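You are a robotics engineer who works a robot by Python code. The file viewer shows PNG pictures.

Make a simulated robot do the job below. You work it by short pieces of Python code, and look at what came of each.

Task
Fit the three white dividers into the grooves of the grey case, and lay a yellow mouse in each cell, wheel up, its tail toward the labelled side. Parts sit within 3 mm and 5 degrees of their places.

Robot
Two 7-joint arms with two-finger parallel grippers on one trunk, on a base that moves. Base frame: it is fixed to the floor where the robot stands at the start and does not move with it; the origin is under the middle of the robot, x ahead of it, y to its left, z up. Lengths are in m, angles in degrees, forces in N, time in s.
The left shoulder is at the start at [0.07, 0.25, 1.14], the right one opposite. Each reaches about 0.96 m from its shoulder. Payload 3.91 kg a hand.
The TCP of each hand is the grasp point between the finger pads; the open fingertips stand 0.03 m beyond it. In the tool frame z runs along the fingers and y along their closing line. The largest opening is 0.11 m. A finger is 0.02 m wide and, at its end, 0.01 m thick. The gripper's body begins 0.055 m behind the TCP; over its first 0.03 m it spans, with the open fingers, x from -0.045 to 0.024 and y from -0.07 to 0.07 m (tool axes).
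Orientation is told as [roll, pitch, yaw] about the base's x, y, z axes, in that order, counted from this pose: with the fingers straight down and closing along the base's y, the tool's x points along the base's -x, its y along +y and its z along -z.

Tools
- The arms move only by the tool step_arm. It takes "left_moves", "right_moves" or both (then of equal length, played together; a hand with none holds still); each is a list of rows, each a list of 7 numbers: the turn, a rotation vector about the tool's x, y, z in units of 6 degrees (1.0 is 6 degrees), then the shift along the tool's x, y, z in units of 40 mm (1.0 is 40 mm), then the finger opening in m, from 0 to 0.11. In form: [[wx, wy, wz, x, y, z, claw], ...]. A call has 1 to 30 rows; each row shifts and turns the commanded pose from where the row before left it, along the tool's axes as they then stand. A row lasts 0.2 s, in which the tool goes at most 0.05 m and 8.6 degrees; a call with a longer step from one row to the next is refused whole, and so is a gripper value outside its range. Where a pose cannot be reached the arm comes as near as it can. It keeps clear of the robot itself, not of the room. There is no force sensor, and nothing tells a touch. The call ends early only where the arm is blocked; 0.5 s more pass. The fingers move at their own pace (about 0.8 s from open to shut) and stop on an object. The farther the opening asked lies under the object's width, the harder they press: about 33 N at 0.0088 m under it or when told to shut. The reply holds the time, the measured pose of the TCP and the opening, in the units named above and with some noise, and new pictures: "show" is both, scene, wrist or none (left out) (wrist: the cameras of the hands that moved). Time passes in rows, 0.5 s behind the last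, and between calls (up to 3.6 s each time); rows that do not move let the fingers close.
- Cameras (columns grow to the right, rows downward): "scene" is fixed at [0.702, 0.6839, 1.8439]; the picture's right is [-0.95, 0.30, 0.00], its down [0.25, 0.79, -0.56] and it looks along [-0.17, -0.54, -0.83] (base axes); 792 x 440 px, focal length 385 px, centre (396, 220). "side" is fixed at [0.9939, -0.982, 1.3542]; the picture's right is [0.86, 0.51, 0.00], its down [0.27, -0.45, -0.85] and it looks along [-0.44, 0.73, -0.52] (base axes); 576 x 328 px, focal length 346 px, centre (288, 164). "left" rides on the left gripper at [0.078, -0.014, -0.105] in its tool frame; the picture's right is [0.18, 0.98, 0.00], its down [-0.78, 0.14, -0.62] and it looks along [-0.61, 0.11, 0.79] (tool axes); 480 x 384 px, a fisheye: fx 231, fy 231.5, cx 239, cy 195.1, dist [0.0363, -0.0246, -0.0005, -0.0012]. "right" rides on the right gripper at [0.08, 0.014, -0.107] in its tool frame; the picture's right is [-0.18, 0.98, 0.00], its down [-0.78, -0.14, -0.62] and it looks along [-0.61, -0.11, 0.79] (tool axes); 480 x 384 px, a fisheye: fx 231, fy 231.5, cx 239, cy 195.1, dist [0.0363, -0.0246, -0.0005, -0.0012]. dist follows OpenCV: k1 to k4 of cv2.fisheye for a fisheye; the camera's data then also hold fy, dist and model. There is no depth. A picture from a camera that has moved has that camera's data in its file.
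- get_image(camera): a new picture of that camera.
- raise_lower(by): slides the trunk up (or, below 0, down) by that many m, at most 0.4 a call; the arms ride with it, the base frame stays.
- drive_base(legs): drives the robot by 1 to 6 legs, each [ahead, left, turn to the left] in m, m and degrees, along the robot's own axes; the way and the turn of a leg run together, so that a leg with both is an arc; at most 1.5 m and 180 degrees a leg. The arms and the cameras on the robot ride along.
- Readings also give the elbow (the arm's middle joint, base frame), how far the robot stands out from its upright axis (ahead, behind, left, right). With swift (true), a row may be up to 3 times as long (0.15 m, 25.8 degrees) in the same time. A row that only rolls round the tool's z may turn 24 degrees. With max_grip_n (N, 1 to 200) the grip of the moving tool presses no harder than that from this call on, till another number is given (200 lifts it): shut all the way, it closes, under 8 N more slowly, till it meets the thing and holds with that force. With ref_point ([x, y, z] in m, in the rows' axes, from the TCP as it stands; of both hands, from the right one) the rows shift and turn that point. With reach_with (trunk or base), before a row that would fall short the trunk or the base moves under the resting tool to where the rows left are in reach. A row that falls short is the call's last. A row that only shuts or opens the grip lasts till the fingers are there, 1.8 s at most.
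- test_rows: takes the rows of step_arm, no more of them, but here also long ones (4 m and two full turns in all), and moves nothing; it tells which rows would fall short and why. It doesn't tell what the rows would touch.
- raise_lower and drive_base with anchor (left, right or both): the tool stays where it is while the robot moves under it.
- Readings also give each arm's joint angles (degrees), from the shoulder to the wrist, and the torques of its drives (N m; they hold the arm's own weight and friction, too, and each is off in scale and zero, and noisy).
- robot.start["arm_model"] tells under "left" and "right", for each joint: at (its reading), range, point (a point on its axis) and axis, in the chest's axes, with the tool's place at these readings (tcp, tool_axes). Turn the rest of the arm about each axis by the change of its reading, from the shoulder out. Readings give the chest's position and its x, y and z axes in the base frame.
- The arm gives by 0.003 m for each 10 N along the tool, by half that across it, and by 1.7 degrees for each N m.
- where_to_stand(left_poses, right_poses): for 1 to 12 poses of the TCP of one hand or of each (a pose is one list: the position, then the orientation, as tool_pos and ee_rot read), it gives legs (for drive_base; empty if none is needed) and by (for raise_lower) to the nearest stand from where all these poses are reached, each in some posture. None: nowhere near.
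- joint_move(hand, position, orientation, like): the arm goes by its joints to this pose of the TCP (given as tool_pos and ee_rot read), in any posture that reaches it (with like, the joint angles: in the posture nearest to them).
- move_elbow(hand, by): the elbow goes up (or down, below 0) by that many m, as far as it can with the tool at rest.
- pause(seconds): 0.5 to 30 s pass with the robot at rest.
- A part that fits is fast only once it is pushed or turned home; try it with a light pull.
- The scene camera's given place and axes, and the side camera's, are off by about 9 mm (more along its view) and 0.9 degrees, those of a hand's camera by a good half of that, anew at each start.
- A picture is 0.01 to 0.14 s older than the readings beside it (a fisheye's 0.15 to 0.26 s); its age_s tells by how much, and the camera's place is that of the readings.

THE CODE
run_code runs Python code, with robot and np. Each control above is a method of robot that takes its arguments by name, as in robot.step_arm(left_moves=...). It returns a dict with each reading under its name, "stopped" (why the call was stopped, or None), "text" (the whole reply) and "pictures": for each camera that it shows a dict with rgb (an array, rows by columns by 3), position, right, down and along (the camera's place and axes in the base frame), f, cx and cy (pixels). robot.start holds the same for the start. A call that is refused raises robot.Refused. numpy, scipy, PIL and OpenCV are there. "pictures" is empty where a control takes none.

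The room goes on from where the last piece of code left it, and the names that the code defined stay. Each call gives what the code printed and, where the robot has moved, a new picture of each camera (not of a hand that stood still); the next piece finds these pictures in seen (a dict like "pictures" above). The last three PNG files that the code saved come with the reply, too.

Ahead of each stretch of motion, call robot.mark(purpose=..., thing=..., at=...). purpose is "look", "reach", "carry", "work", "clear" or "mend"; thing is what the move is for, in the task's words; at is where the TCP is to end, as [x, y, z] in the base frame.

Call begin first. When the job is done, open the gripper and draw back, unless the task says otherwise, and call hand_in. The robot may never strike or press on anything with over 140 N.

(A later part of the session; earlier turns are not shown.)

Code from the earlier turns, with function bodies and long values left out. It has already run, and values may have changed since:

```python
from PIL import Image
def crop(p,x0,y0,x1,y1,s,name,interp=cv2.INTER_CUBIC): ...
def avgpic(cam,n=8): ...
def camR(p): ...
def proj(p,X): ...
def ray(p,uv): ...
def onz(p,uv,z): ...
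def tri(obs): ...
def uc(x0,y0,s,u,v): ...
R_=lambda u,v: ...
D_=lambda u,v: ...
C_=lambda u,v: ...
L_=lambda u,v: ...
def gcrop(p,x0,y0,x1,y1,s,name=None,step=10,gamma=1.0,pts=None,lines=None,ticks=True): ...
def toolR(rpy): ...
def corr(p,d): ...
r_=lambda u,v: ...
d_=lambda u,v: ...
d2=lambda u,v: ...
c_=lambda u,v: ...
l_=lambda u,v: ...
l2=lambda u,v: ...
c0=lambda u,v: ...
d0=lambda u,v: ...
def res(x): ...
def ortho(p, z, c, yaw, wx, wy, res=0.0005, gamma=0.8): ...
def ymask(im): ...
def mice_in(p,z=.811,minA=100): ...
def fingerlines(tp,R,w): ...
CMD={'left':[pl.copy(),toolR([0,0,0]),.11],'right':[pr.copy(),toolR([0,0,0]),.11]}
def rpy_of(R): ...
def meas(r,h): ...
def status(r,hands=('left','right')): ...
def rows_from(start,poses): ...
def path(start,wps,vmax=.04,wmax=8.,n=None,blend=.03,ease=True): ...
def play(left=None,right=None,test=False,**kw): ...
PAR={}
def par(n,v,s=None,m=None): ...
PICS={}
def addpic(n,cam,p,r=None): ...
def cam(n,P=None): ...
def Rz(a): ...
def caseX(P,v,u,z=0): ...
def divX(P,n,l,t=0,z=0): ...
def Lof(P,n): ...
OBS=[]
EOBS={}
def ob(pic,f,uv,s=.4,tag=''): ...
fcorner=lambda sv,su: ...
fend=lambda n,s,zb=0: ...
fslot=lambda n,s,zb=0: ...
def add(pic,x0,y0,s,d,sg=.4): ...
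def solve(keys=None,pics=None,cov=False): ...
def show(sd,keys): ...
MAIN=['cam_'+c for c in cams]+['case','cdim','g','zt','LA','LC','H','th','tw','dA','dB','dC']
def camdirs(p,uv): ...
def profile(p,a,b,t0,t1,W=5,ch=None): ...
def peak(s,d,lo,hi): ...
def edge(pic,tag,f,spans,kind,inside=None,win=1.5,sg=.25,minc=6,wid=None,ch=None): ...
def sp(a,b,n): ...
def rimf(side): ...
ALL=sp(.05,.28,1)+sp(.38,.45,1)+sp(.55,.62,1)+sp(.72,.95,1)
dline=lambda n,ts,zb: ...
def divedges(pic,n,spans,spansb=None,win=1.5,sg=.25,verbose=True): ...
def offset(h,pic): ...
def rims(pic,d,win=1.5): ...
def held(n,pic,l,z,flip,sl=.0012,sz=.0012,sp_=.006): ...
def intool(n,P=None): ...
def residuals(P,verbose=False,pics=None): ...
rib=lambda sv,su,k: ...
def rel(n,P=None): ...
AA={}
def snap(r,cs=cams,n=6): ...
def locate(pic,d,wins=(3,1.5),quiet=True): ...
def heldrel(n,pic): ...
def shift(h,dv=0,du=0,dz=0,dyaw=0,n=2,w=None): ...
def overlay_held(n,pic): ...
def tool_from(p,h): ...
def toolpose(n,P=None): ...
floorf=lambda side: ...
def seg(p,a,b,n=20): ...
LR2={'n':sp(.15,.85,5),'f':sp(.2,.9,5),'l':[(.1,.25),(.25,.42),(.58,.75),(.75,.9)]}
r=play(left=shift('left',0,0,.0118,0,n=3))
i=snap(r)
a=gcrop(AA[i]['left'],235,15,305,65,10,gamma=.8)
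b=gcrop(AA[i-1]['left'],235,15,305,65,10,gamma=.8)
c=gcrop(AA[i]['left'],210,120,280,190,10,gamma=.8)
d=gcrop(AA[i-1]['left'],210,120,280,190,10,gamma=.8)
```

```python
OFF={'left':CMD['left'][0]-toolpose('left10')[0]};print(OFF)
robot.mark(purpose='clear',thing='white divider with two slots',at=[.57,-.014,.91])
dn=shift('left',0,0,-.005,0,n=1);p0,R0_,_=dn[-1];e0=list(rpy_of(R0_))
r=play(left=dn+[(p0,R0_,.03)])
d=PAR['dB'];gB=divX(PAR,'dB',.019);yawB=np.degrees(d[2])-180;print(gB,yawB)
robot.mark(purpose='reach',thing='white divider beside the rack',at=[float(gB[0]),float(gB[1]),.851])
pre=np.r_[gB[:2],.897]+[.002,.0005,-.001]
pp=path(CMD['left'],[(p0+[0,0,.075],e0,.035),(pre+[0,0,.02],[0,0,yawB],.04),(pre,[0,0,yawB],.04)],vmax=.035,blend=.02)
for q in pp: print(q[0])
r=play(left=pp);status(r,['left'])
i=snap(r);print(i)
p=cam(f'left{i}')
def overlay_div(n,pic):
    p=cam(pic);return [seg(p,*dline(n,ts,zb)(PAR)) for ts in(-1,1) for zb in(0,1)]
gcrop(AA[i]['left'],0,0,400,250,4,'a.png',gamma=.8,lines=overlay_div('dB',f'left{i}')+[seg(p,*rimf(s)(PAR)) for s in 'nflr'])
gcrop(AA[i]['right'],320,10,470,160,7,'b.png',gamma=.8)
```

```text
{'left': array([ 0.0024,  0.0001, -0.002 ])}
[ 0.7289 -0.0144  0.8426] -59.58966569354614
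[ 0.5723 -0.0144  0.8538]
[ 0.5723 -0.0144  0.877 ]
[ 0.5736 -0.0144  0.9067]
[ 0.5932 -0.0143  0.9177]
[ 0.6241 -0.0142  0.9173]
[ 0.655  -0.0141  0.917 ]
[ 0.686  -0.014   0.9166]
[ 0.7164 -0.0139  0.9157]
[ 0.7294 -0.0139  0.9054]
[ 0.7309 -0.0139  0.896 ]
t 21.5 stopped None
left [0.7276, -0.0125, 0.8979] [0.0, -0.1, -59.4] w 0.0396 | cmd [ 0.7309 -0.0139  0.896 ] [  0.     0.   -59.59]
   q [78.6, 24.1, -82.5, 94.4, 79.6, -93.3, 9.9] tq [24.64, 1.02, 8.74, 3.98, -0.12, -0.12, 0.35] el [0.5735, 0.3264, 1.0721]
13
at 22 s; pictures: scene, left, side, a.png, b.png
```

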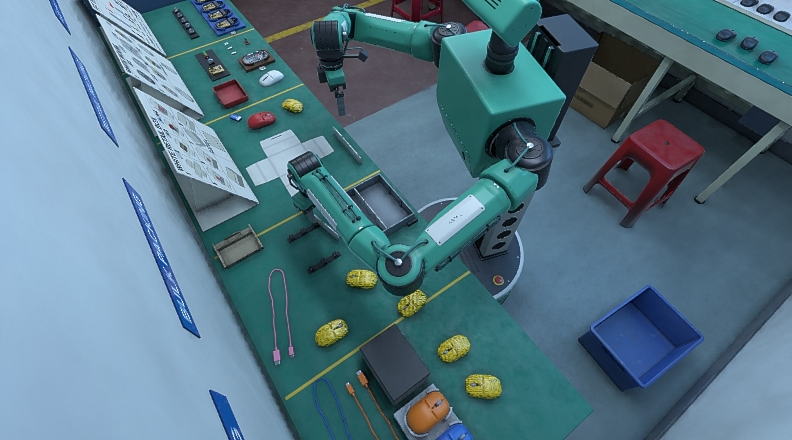

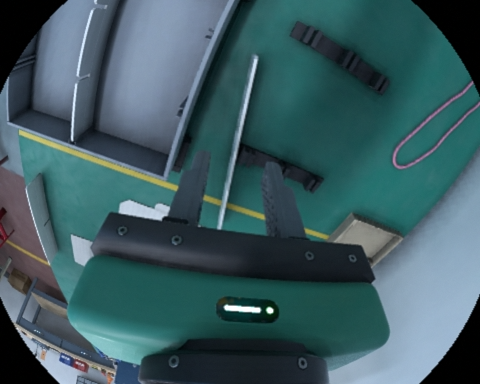

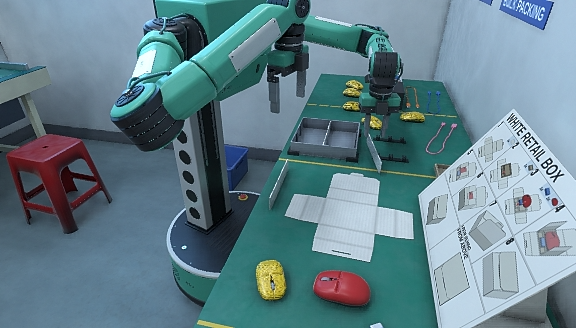

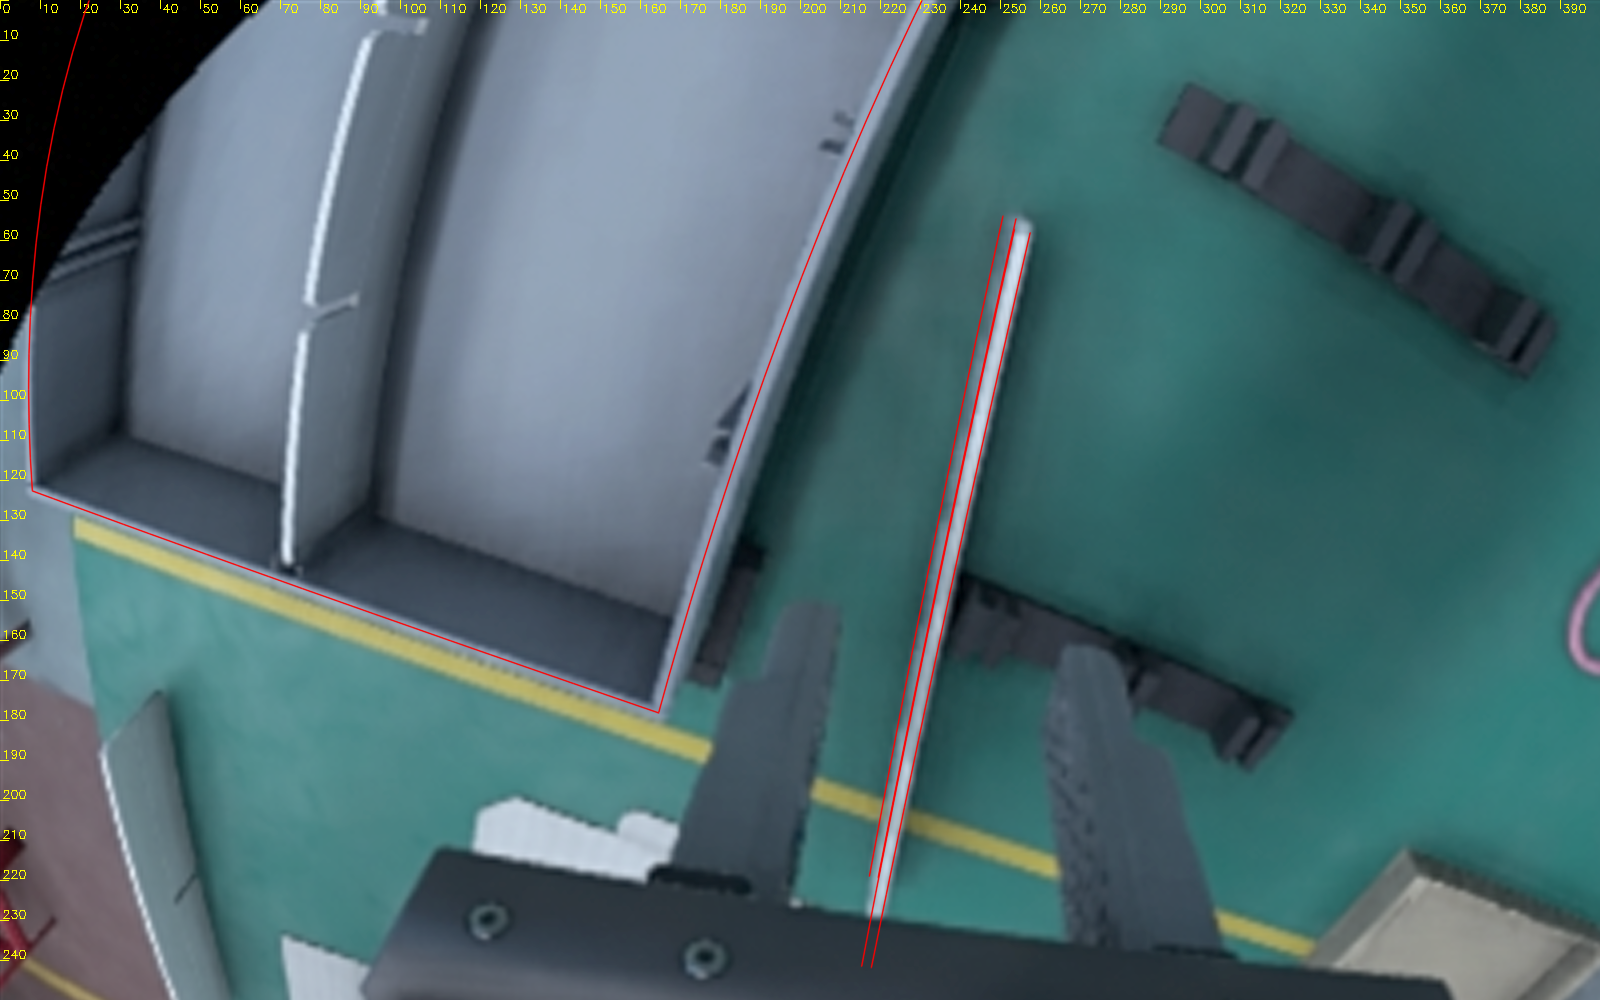

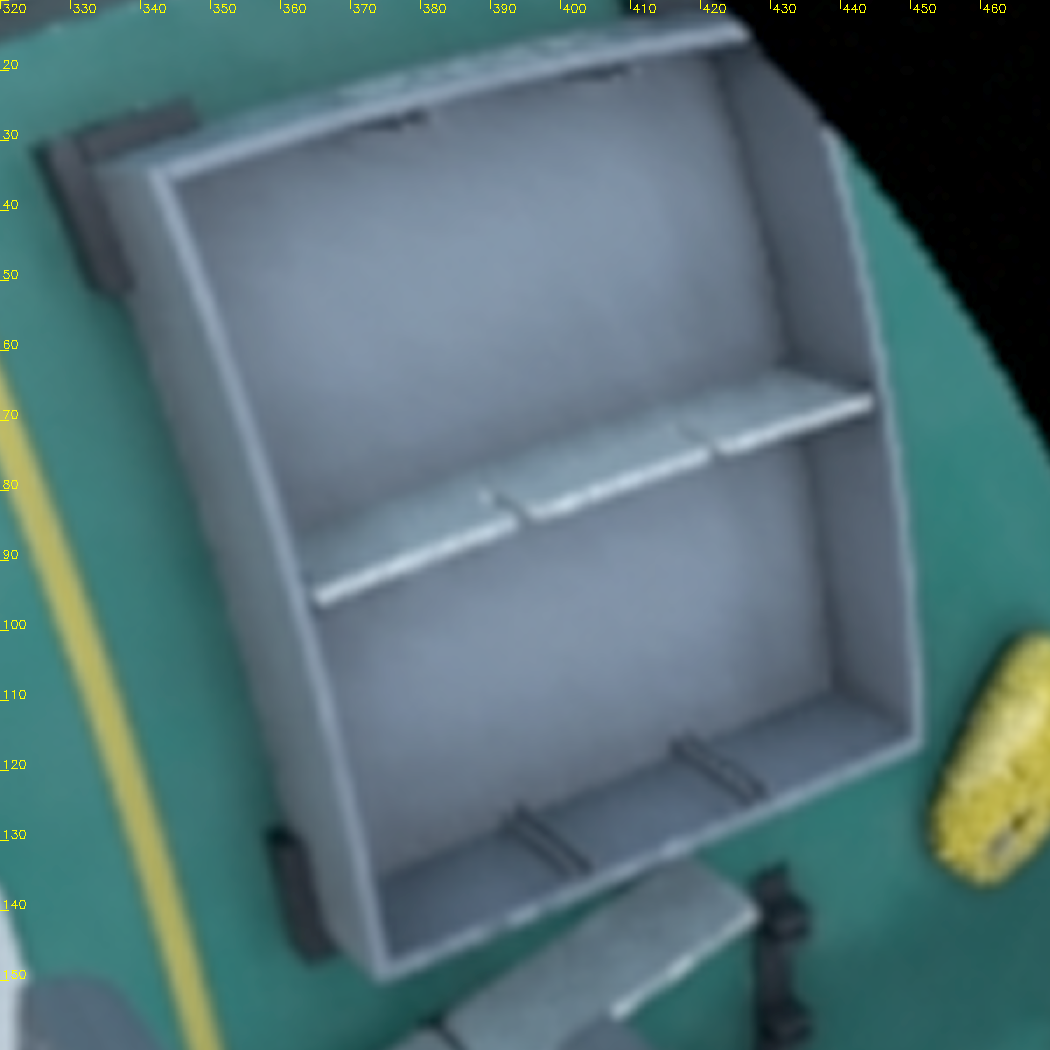

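```python
rims('left13',{'f':[(.03,.25),(.4,.55)],'r':[(.05,.25),(.25,.42),(.6,.8),(.8,.95)]})
print(edge('left13','Bridge',dline('dB',0,0),sp(.2,.96,6),'ridge',wid=.003))
ob('left13',lambda P:divX(P,'dB',P['LA'][0]/2,0,-.0015),[1022/4,218/4],.5,'end')
par('LA',.1966,.0006)
sd=solve([k for k in PAR if not k.startswith('p_') and k not in('cam_scene','cam_side')]);show(sd,['case','dB','LA','n_left13'])
t,R=toolpose('left13');o=CMD['left'][0]-t;oy=rpy_of(CMD['left'][1])-rpy_of(R);print(o,oy)
gB=divX(PAR,'dB',.019);yawB=np.degrees(PAR['dB'][2])-180+oy[2]
tg=np.r_[gB[:2],.8505]+o;print(tg,yawB,R.T@(gB-t))
pp=path(CMD['left'],[(tg+[0,0,.028],[0,0,yawB],.028),(tg,[0,0,yawB],.018)],vmax=.02,blend=.008)
r=play(left=pp+[(pp[-1][0],pp[-1][1],0.0)]);status(r,['left'])
i=snap(r);print(i)
gcrop(AA[i]['left'],100,0,380,250,5,'a.png',gamma=.8,lines=overlay_div('dB',f'left{i}'))
```

```text
left13 f [[-0.15, 1.06], [0.25, 1.0]]
left13 r [[-0.07, 0.85], [-0.03, 0.81], [0.06, 0.81]]
[(np.float64(0.36), np.float64(0.89)), (np.float64(0.43), np.float64(0.89)), (np.float64(0.38), np.float64(0.92)), (np.float64(0.39), np.float64(0.9))]
cost 115.4 819
case [ 0.5702 -0.0143 17.8695  0.844 ] +- [0.0001 0.0002 0.0527 0.0002]
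dB [  0.7383  -0.0304 120.4631   0.8426  -0.0137   0.5911] +- [0.0003 0.0005 0.1197 0.0004 0.2459 0.6148]
LA [0.1963] +- [0.0005]
n_left13 [ 0.0002 -0.0005 -0.0002  0.     -0.0002 -0.0001] +- [0.0003 0.0004 0.0004 0.0015 0.0014 0.0013]
[ 0.0016 -0.0011 -0.0032] [ 0.099   0.1521 -0.1253]
[ 0.7304 -0.0151  0.8473] -59.662228947198436 [-0.0006 -0.001   0.0566]
t 23.3 stopped None
left [0.7272, -0.0145, 0.8484] [-0.1, 0.0, -59.4] w 0.0017 | cmd [ 0.7304 -0.0151  0.8473] [  0.     0.   -59.66]
   q [74.7, 23.4, -84.4, 92.7, 76.0, -90.1, 9.2] tq [24.96, 0.68, 8.47, 4.06, 0.01, -0.12, 0.23] el [0.5732, 0.3189, 1.0465]
14
at 23 s; pictures: scene, left, side, a.png
```

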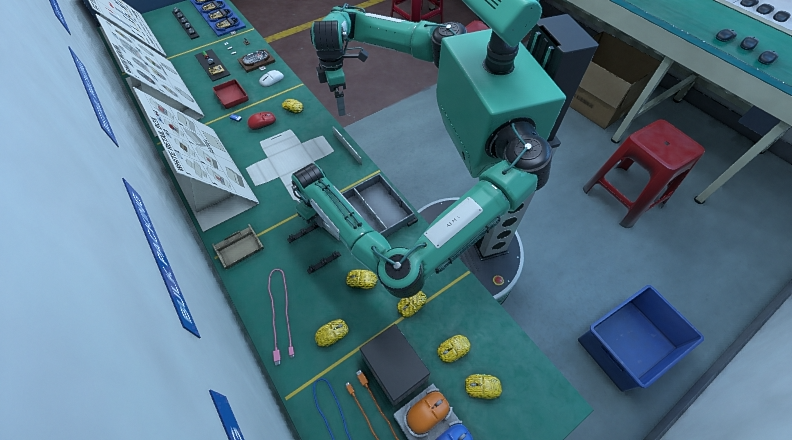

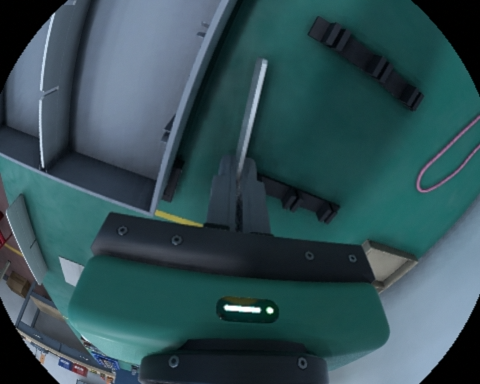

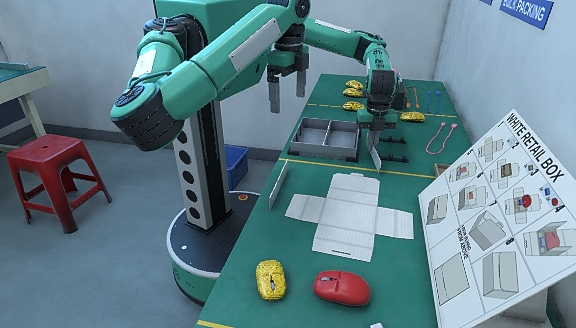

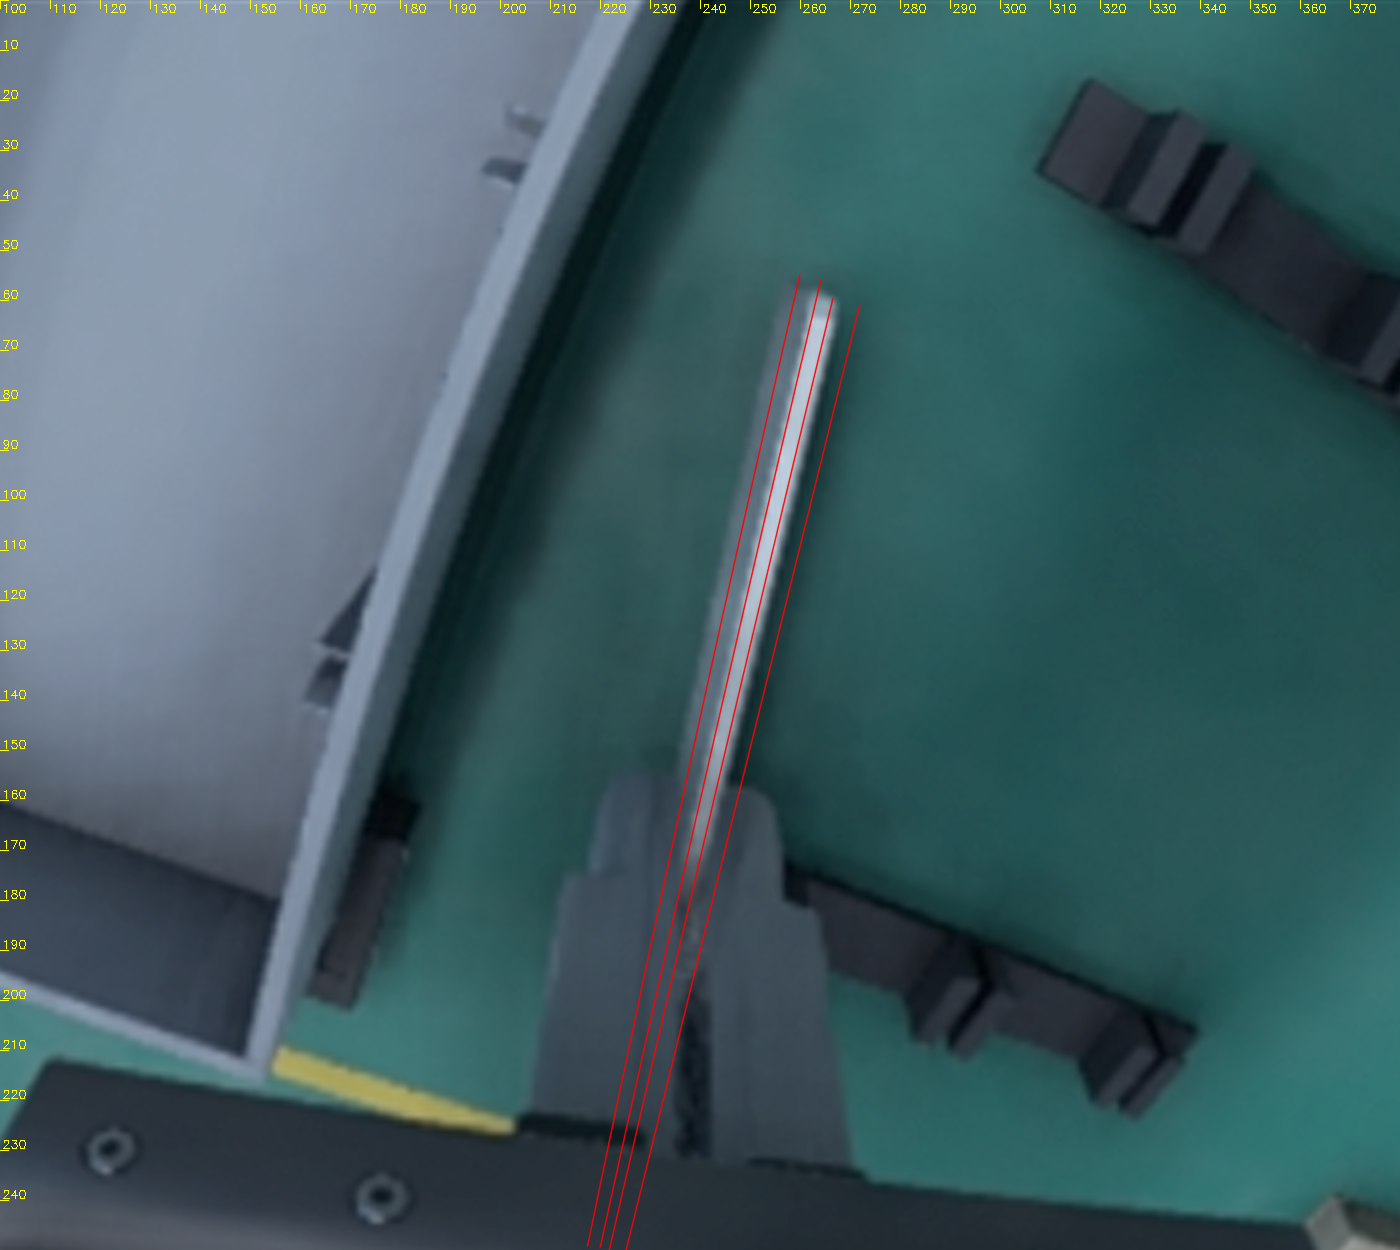

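```python
t,R=toolpose('left14');itB=R.T@(divX(PAR,'dB',0)-t);print(itB)
g=caseX(PAR,-.019,.0323,.0455+.005);yc=np.degrees(PAR['case'][2])
robot.mark(purpose='carry',thing='second white divider',at=[float(g[0]),float(g[1]),.849])
p0=CMD['left'][0];e0=list(rpy_of(CMD['left'][1]));tg=g+[.002,-.0003,-.003];e=[0,0,yc]
pp=path(CMD['left'],[(p0+[0,0,.07],e0,0),(tg+[0,0,.03],e,0),(tg,e,0)],vmax=.03,wmax=7.5,blend=.022)
for q in pp: print(q[0],np.round(rpy_of(q[1])[2],1))
r=play(left=pp);status(r,['left'])
i=snap(r);print(i)
gcrop(AA[i]['left'],60,0,460,260,4,'a.png',gamma=.8)
gcrop(AA[i]['right'],320,10,480,170,7,'b.png',gamma=.8)
gcrop(AA[i]['side'],280,80,380,170,12,'c.png',gamma=.8)
```

```text
[-0.0177  0.0019  0.0077]
[ 0.7304 -0.0151  0.8574] -59.7
[ 0.7304 -0.0151  0.879 ] -59.7
[ 0.7292 -0.015   0.9061] -59.2
[ 0.7186 -0.0135  0.9175] -54.8
[ 0.7013 -0.0111  0.9179] -47.6
[ 0.684  -0.0088  0.9183] -40.3
[ 0.6666 -0.0064  0.9187] -33.1
[ 0.6493 -0.0041  0.9191] -25.9
[ 0.6319 -0.0017  0.9195] -18.7
[0.6146 0.0007 0.9199] -11.5
[0.5973 0.003  0.9203] -4.2
[0.5799 0.0054 0.9207] 3.0
[0.5626 0.0078 0.9211] 10.2
[0.5481 0.0097 0.9167] 16.2
[0.5442 0.0103 0.9015] 17.9
[0.5442 0.0103 0.8915] 17.9
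t 26.9 stopped None
left [0.541, 0.0096, 0.8927] [0.2, 0.0, 18.0] w 0.0016 | cmd [0.5442 0.0103 0.8915] [ 0.    0.   17.87]
   q [71.3, 31.8, -80.3, 127.8, 77.0, -99.5, 111.4] tq [18.24, 0.83, 7.69, 3.13, -0.24, -0.02, 0.18] el [0.541, 0.3765, 1.0268]
15
at 27 s; pictures: scene, left, side, a.png, b.png, c.png
```

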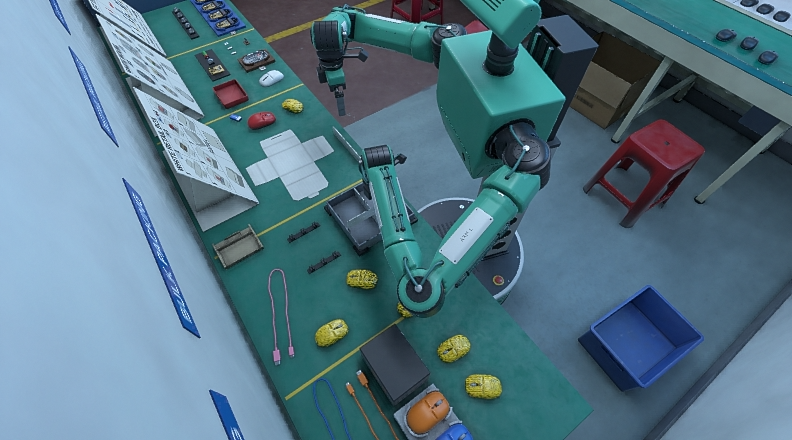

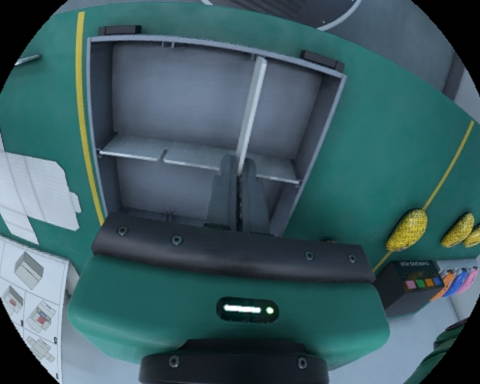

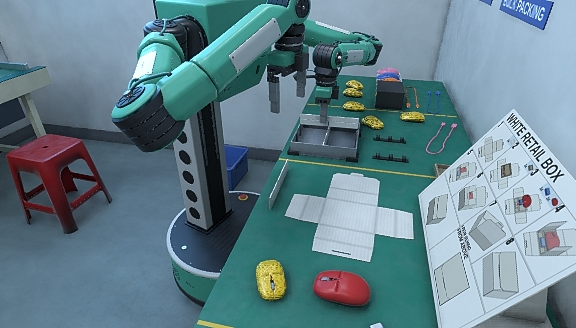

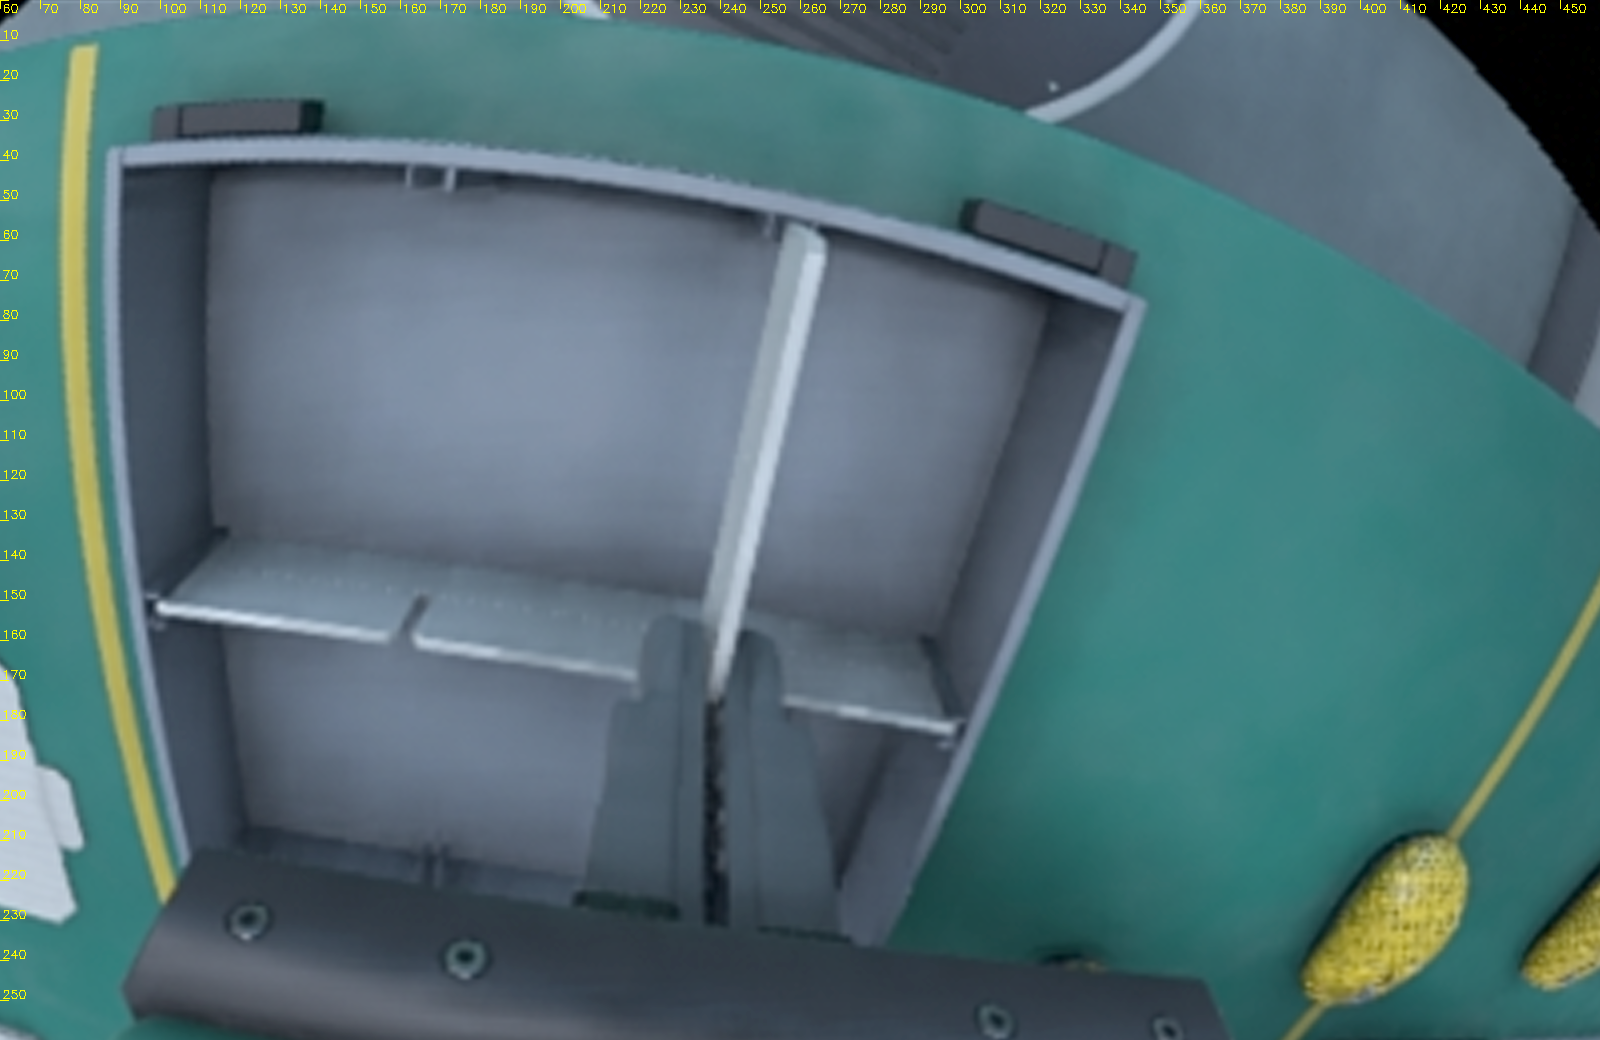

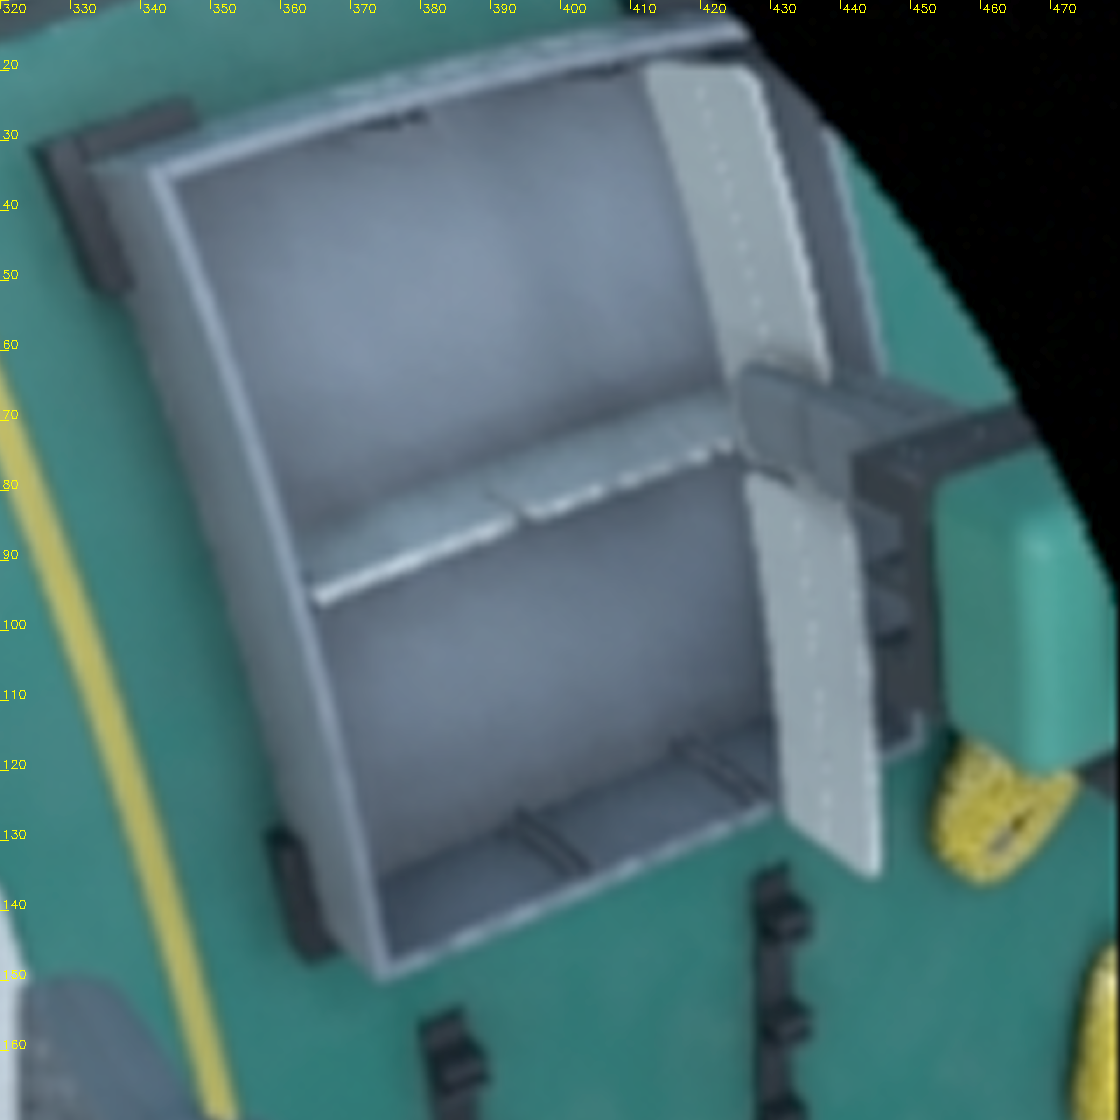

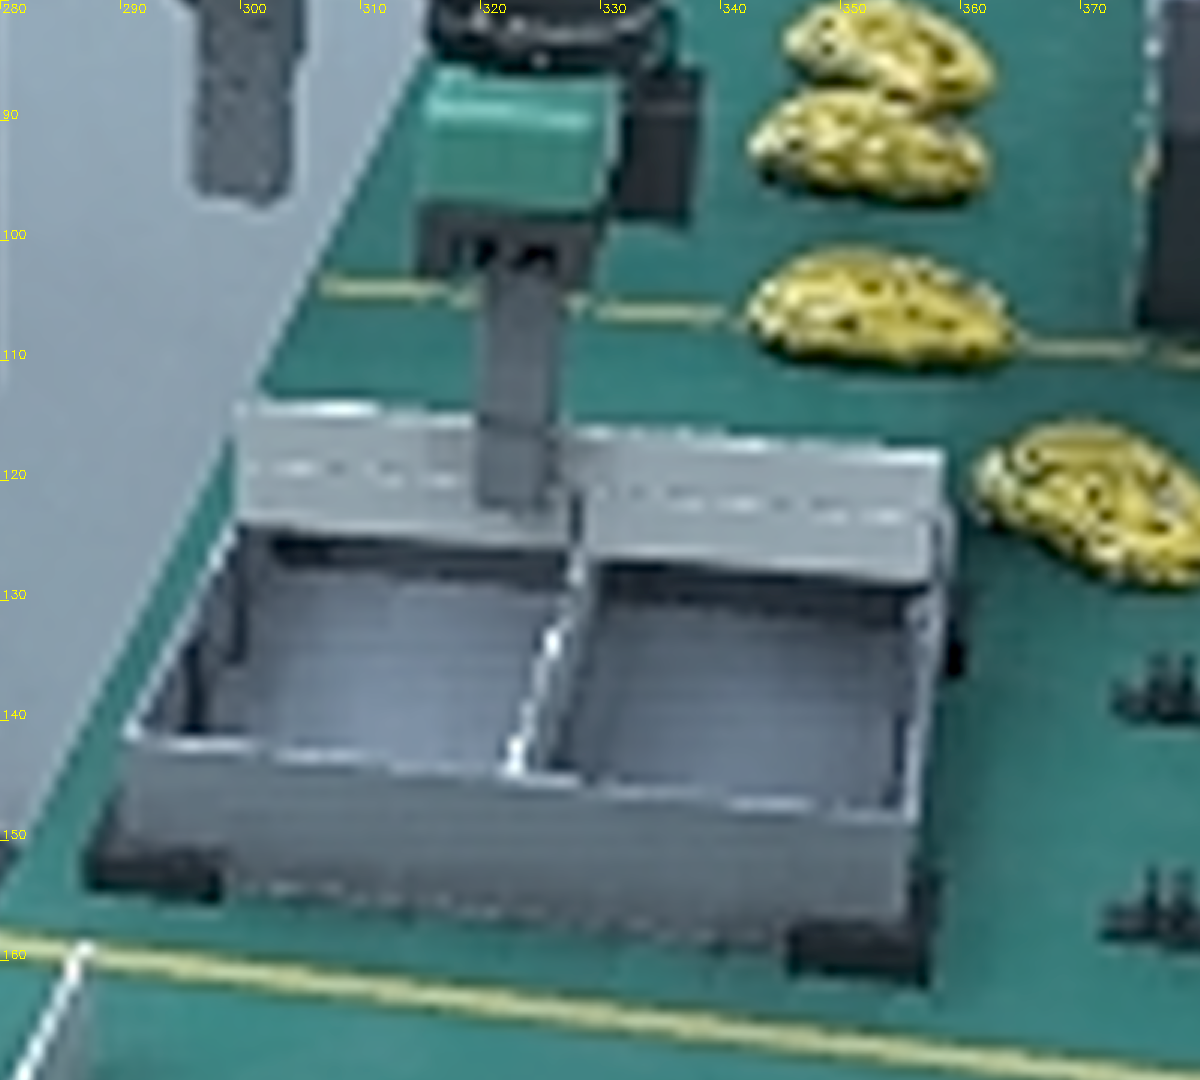

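```python
held('hB15','left15',itB[0],itB[2],1)
c=PAR['case'];par('sC',[c[0],c[1],c[2]+np.pi/2,c[3]-.0022,0,0],[1,1,1,1,.003,.02])
ob('left15',lambda P:divX(P,'hB15',P['LA'][0]/2,0,-.0015),[60+817/4,230/4],.5,'end')
ob('left15',fcorner(-1,-1),[60+116/4,156/4],.4,'c_nr');ob('left15',fcorner(-1,1),[60+1135/4,304/4],.4,'c_nl')
ob('left15',lambda P:divX(P,'sC',-P['g'][0],0,0),[60+402/4,639/4],.4,'slot')
ob('left15',lambda P:divX(P,'sC',-P['LC'][0]/2+.0017,0,0),[60+157/4,607/4],.5,'Cend');ob('left15',lambda P:divX(P,'sC',P['LC'][0]/2-.0017,0,0),[60+955/4,729/4],.5,'Cend')
ribn=lambda su,k:rib(-1,su,k)
ob('left15',ribn(-1,-1),[60+410/4,177/4],.5,'rib');ob('left15',ribn(-1,1),[60+451/4,179/4],.5,'rib');ob('left15',ribn(1,-1),[60+770/4,225/4],.5,'rib')
ob('right15',lambda P:divX(P,'hB15',-P['LA'][0]/2+.0006,0,-.0006),[320+877/7,10+873/7],.5,'endfar')
ob('right15',lambda P:divX(P,'hB15',P['LA'][0]/2-.0006,0,-.0006),[320+752/7,10+70/7],.5,'endnear')
ob('right15',lambda P:divX(P,'hB15',P['LA'][0]/2-.0006,0,-P['H'][0]+.0006),[320+648/7,10+66/7],.5,'endnearb')
ob('side15',lambda P:divX(P,'hB15',0,0,-P['H'][0]*.72),[280+577/12,80+520/12],np.array(.6),'slot')
KEYS=lambda:[k for k in PAR if not k.startswith('p_') and not(k.startswith('n_') and not any(e[0]==k[2:] for e in OBS) and not any(kk[0]==k[2:] for kk in EOBS))]
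sd=solve(KEYS())
for it_ in range(2):
    rims('left15',{'n':[(.05,.25),(.4,.55),(.75,.95)],'l':[(.1,.3),(.3,.45),(.6,.75),(.75,.9)],'r':[(.1,.3),(.3,.45),(.6,.75),(.75,.85)]})
    rims('right15',{'n':[(.05,.25)],'r':ALL,'f':sp(.05,.55,3)})
    divedges('left15','hB15',sp(.76,.96,2),sp(.76,.94,2));divedges('right15','hB15',sp(.04,.3,2)+sp(.75,.95,2),sp(.05,.4,3)+sp(.7,.95,2))
    divedges('side15','hB15',[(.05,.3),(.3,.5),(.7,.95)],[(.05,.4),(.6,.9)],sg=.3)
    print(edge('left15','ridge',dline('hB15',0,0),sp(.7,.96,3),'ridge',wid=.003),edge('left15','Cridge',dline('sC',0,0),[(.05,.28),(.38,.55),(.78,.95)],'ridge',wid=.003))
    sd=solve(KEYS())
show(sd,MAIN+['hB15','sC','n_left15']);_=residuals(PAR,.7,pics=['left15','right15','side15'])
print('C',rel('sC'));print(intool('hB15'));heldrel('hB15','left15')
```

```text
cost 132.5 881
left15 n [[-0.29, 1.22], [0.1, 1.05], [-0.23, 1.22]]
left15 l [[-0.07, 1.07], [-0.04, 1.08], [-0.17, 1.0]]
left15 r [[0.59, 1.06], [0.69, 1.06], [0.78, 1.07], [0.87, 1.11]]
right15 n [[-0.54, 1.03]]
right15 r [[0.58, 1.09], [0.58, 1.09], [0.62, 1.11], [0.64, 1.19]]
right15 f [[-0.64, 1.4], [-0.62, 1.37], [-0.67, 1.35]]
left15 hB15 [np.float64(-0.05), np.float64(0.03)] [np.float64(0.33), np.float64(0.49)]
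right15 hB15 [np.float64(0.22), np.float64(0.01), np.float64(-0.17), np.float64(-0.21)] [np.float64(-0.25), np.float64(-0.3), np.float64(-0.28), np.float64(-0.34), np.float64(-0.41)]
side15 hB15 [np.float64(-0.7), np.float64(-0.72), np.float64(-0.76)] [np.float64(-0.85), np.float64(-1.08)]
[(np.float64(0.21), np.float64(0.85)), (np.float64(0.27), np.float64(0.83)), (np.float64(0.39), np.float64(0.83))] [(np.float64(0.09), np.float64(0.95)), (np.float64(0.03), np.float64(0.94)), (np.float64(0.11), np.float64(0.91))]
cost 149.7 923
left15 n [[-0.08, 1.21], [0.23, 1.04], [-0.2, 1.22]]
left15 l [[0.03, 1.06], [0.04, 1.08], [-0.12, 0.99]]
left15 r [[-0.03, 1.06], [0.05, 1.06], [0.13, 1.07], [0.22, 1.11]]
right15 n [[0.02, 1.03]]
right15 r [[0.19, 1.09], [0.17, 1.09], [0.21, 1.1], [0.23, 1.18]]
right15 f [[-0.17, 1.4], [-0.16, 1.37], [-0.22, 1.35]]
left15 hB15 [np.float64(-0.19), np.float64(-0.1)] [np.float64(0.04), np.float64(0.21)]
right15 hB15 [np.float64(0.41), np.float64(0.22), np.float64(0.11), np.float64(0.08)] [np.float64(-0.04), np.float64(-0.06), np.float64(-0.04), np.float64(-0.04), np.float64(-0.09)]
side15 hB15 [np.float64(-0.56), np.float64(-0.55), np.float64(-0.53)] [np.float64(-0.65), np.float64(-0.8)]
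[(np.float64(-0.03), np.float64(0.85)), (np.float64(0.04), np.float64(0.83)), (np.float64(0.18), np.float64(0.82))] [(np.float64(0.04), np.float64(0.95)), (np.float64(-0.03), np.float64(0.94)), (np.float64(0.04), np.float64(0.91))]
cost 149.7 923
cam_scene [-0.0026 -0.0067 -0.0004 -0.0206  0.0028 -0.003 ] +- [0.0022 0.0027 0.001  0.0023 0.0018 0.0013]
cam_side [ 0.0004  0.0036  0.005   0.0042  0.0012 -0.002 ] +- [0.0014 0.0014 0.0013 0.0013 0.0013 0.0015]
cam_left [ 0.001   0.0002 -0.0152 -0.0017  0.0061 -0.01  ] +- [0.0003 0.0004 0.0005 0.0009 0.0011 0.001 ]
cam_right [-0.0012 -0.0049 -0.0059 -0.0035 -0.0091  0.0004] +- [0.0007 0.001  0.0007 0.002  0.0017 0.0014]
case [ 0.5702 -0.0145 17.8637  0.8438] +- [0.0002 0.0002 0.052  0.0005]
cdim [0.1012 0.0977] +- [0.0001 0.0001]
g [0.032] +- [0.0001]
zt [0.8007] +- [0.0007]
LA [0.1965] +- [0.0005]
LC [0.1896] +- [0.0005]
H [0.0379] +- [0.0005]
th [0.0027] +- [0.0001]
tw [0.0036] +- [0.0009]
dA [  0.5742  -0.3213 107.8494   0.8393  -0.0787   0.0624] +- [0.0004 0.0006 0.1678 0.0009 0.1741 0.1705]
dB [  0.7384  -0.0306 120.4672   0.8426   0.0015   0.5589] +- [0.0003 0.0005 0.1195 0.0006 0.245  0.5846]
dC [  0.8077   0.0627 107.8464   0.842   -0.033    0.516 ] +- [0.0004 0.0004 0.1303 0.0007 0.1509 0.8893]
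hB15 [ 0.559   0.0156 -2.8247  0.8895  0.0073 -0.0024] +- [0.0005 0.0003 0.0027 0.0007 0.0052 0.0042]
sC [ 0.5692 -0.0144  1.8838  0.8429 -0.0002  0.    ] +- [0.0006 0.0004 0.0034 0.001  0.0029 0.02  ]
n_left15 [ 0.0004  0.0003  0.0019 -0.0005  0.0013  0.0005] +- [0.0003 0.0003 0.0003 0.0015 0.0016 0.0011]
left15 {'end': (0.3, 0.9)}
right15 {'endnear': (-0.7, -0.2), 'endnearb': (-0.4, -0.9)}
side15 {'slot': (-0.1, -1.1)}
side15 hB15top [-0.54 -0.53 -0.52]
side15 hB15bot [-0.63 -0.79]
C (array([-0.8631,  0.4764, -0.9721]), np.float64(0.06988005549862919), array([-0.0138,  0.    ]))
[-0.0178 -0.0001  0.0072 -0.0026  0.0078 -0.0009]
bottom ends [-99.4  31.7   7.1] [97.1 32.7  8.6] mid [-1.15 32.24  7.84] yaw 0.29
at 27 s; pictures: none, as the robot has not moved
```

```python
def seq(h,steps):
    out=[];keep=[x if np.isscalar(x) else x.copy() for x in CMD[h]]
    for s in steps:
        o=shift(h,*s);out+=o;CMD[h]=list(o[-1])
    CMD[h]=keep;return out
r=play(left=seq('left',[(.001,-.0001,-.004,-.25,2),(0,0,-.016,0,4)]));status(r,['left'])
LB={'n':[(.05,.25),(.4,.55),(.75,.95)],'l':[(.1,.3),(.3,.45),(.6,.75)],'r':[(.1,.3),(.3,.45),(.6,.75)]}
i=snap(r);locate(f'left{i}',LB);heldrel('hB15',f'left{i}')
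gcrop(AA[i]['left'],60,0,400,250,4,'a.png',gamma=.8,lines=overlay_held('hB15',f'left{i}'))
gcrop(AA[i]['right'],340,10,480,150,8,'b.png',gamma=.8)
```

```text
t 28.3 stopped None
left [0.5425, 0.0089, 0.8745] [0.2, 0.1, 17.9] w 0.0016 | cmd [0.5452 0.0105 0.8715] [ 0.    0.   17.62]
   q [69.6, 32.1, -81.7, 127.2, 74.3, -98.2, 110.5] tq [19.15, 1.34, 7.43, 3.59, -0.09, -0.06, 0.31] el [0.5373, 0.3781, 1.0197]
left16 noise [ 0.4495 -0.3279  1.522  -0.6104 -0.262   1.2166] n 9
bottom ends [-98.8  31.6 -13.1] [ 97.7  32.2 -11.7] mid [ -0.51  31.9  -12.38] yaw 0.15
at 28 s; pictures: scene, left, side, a.png, b.png
```

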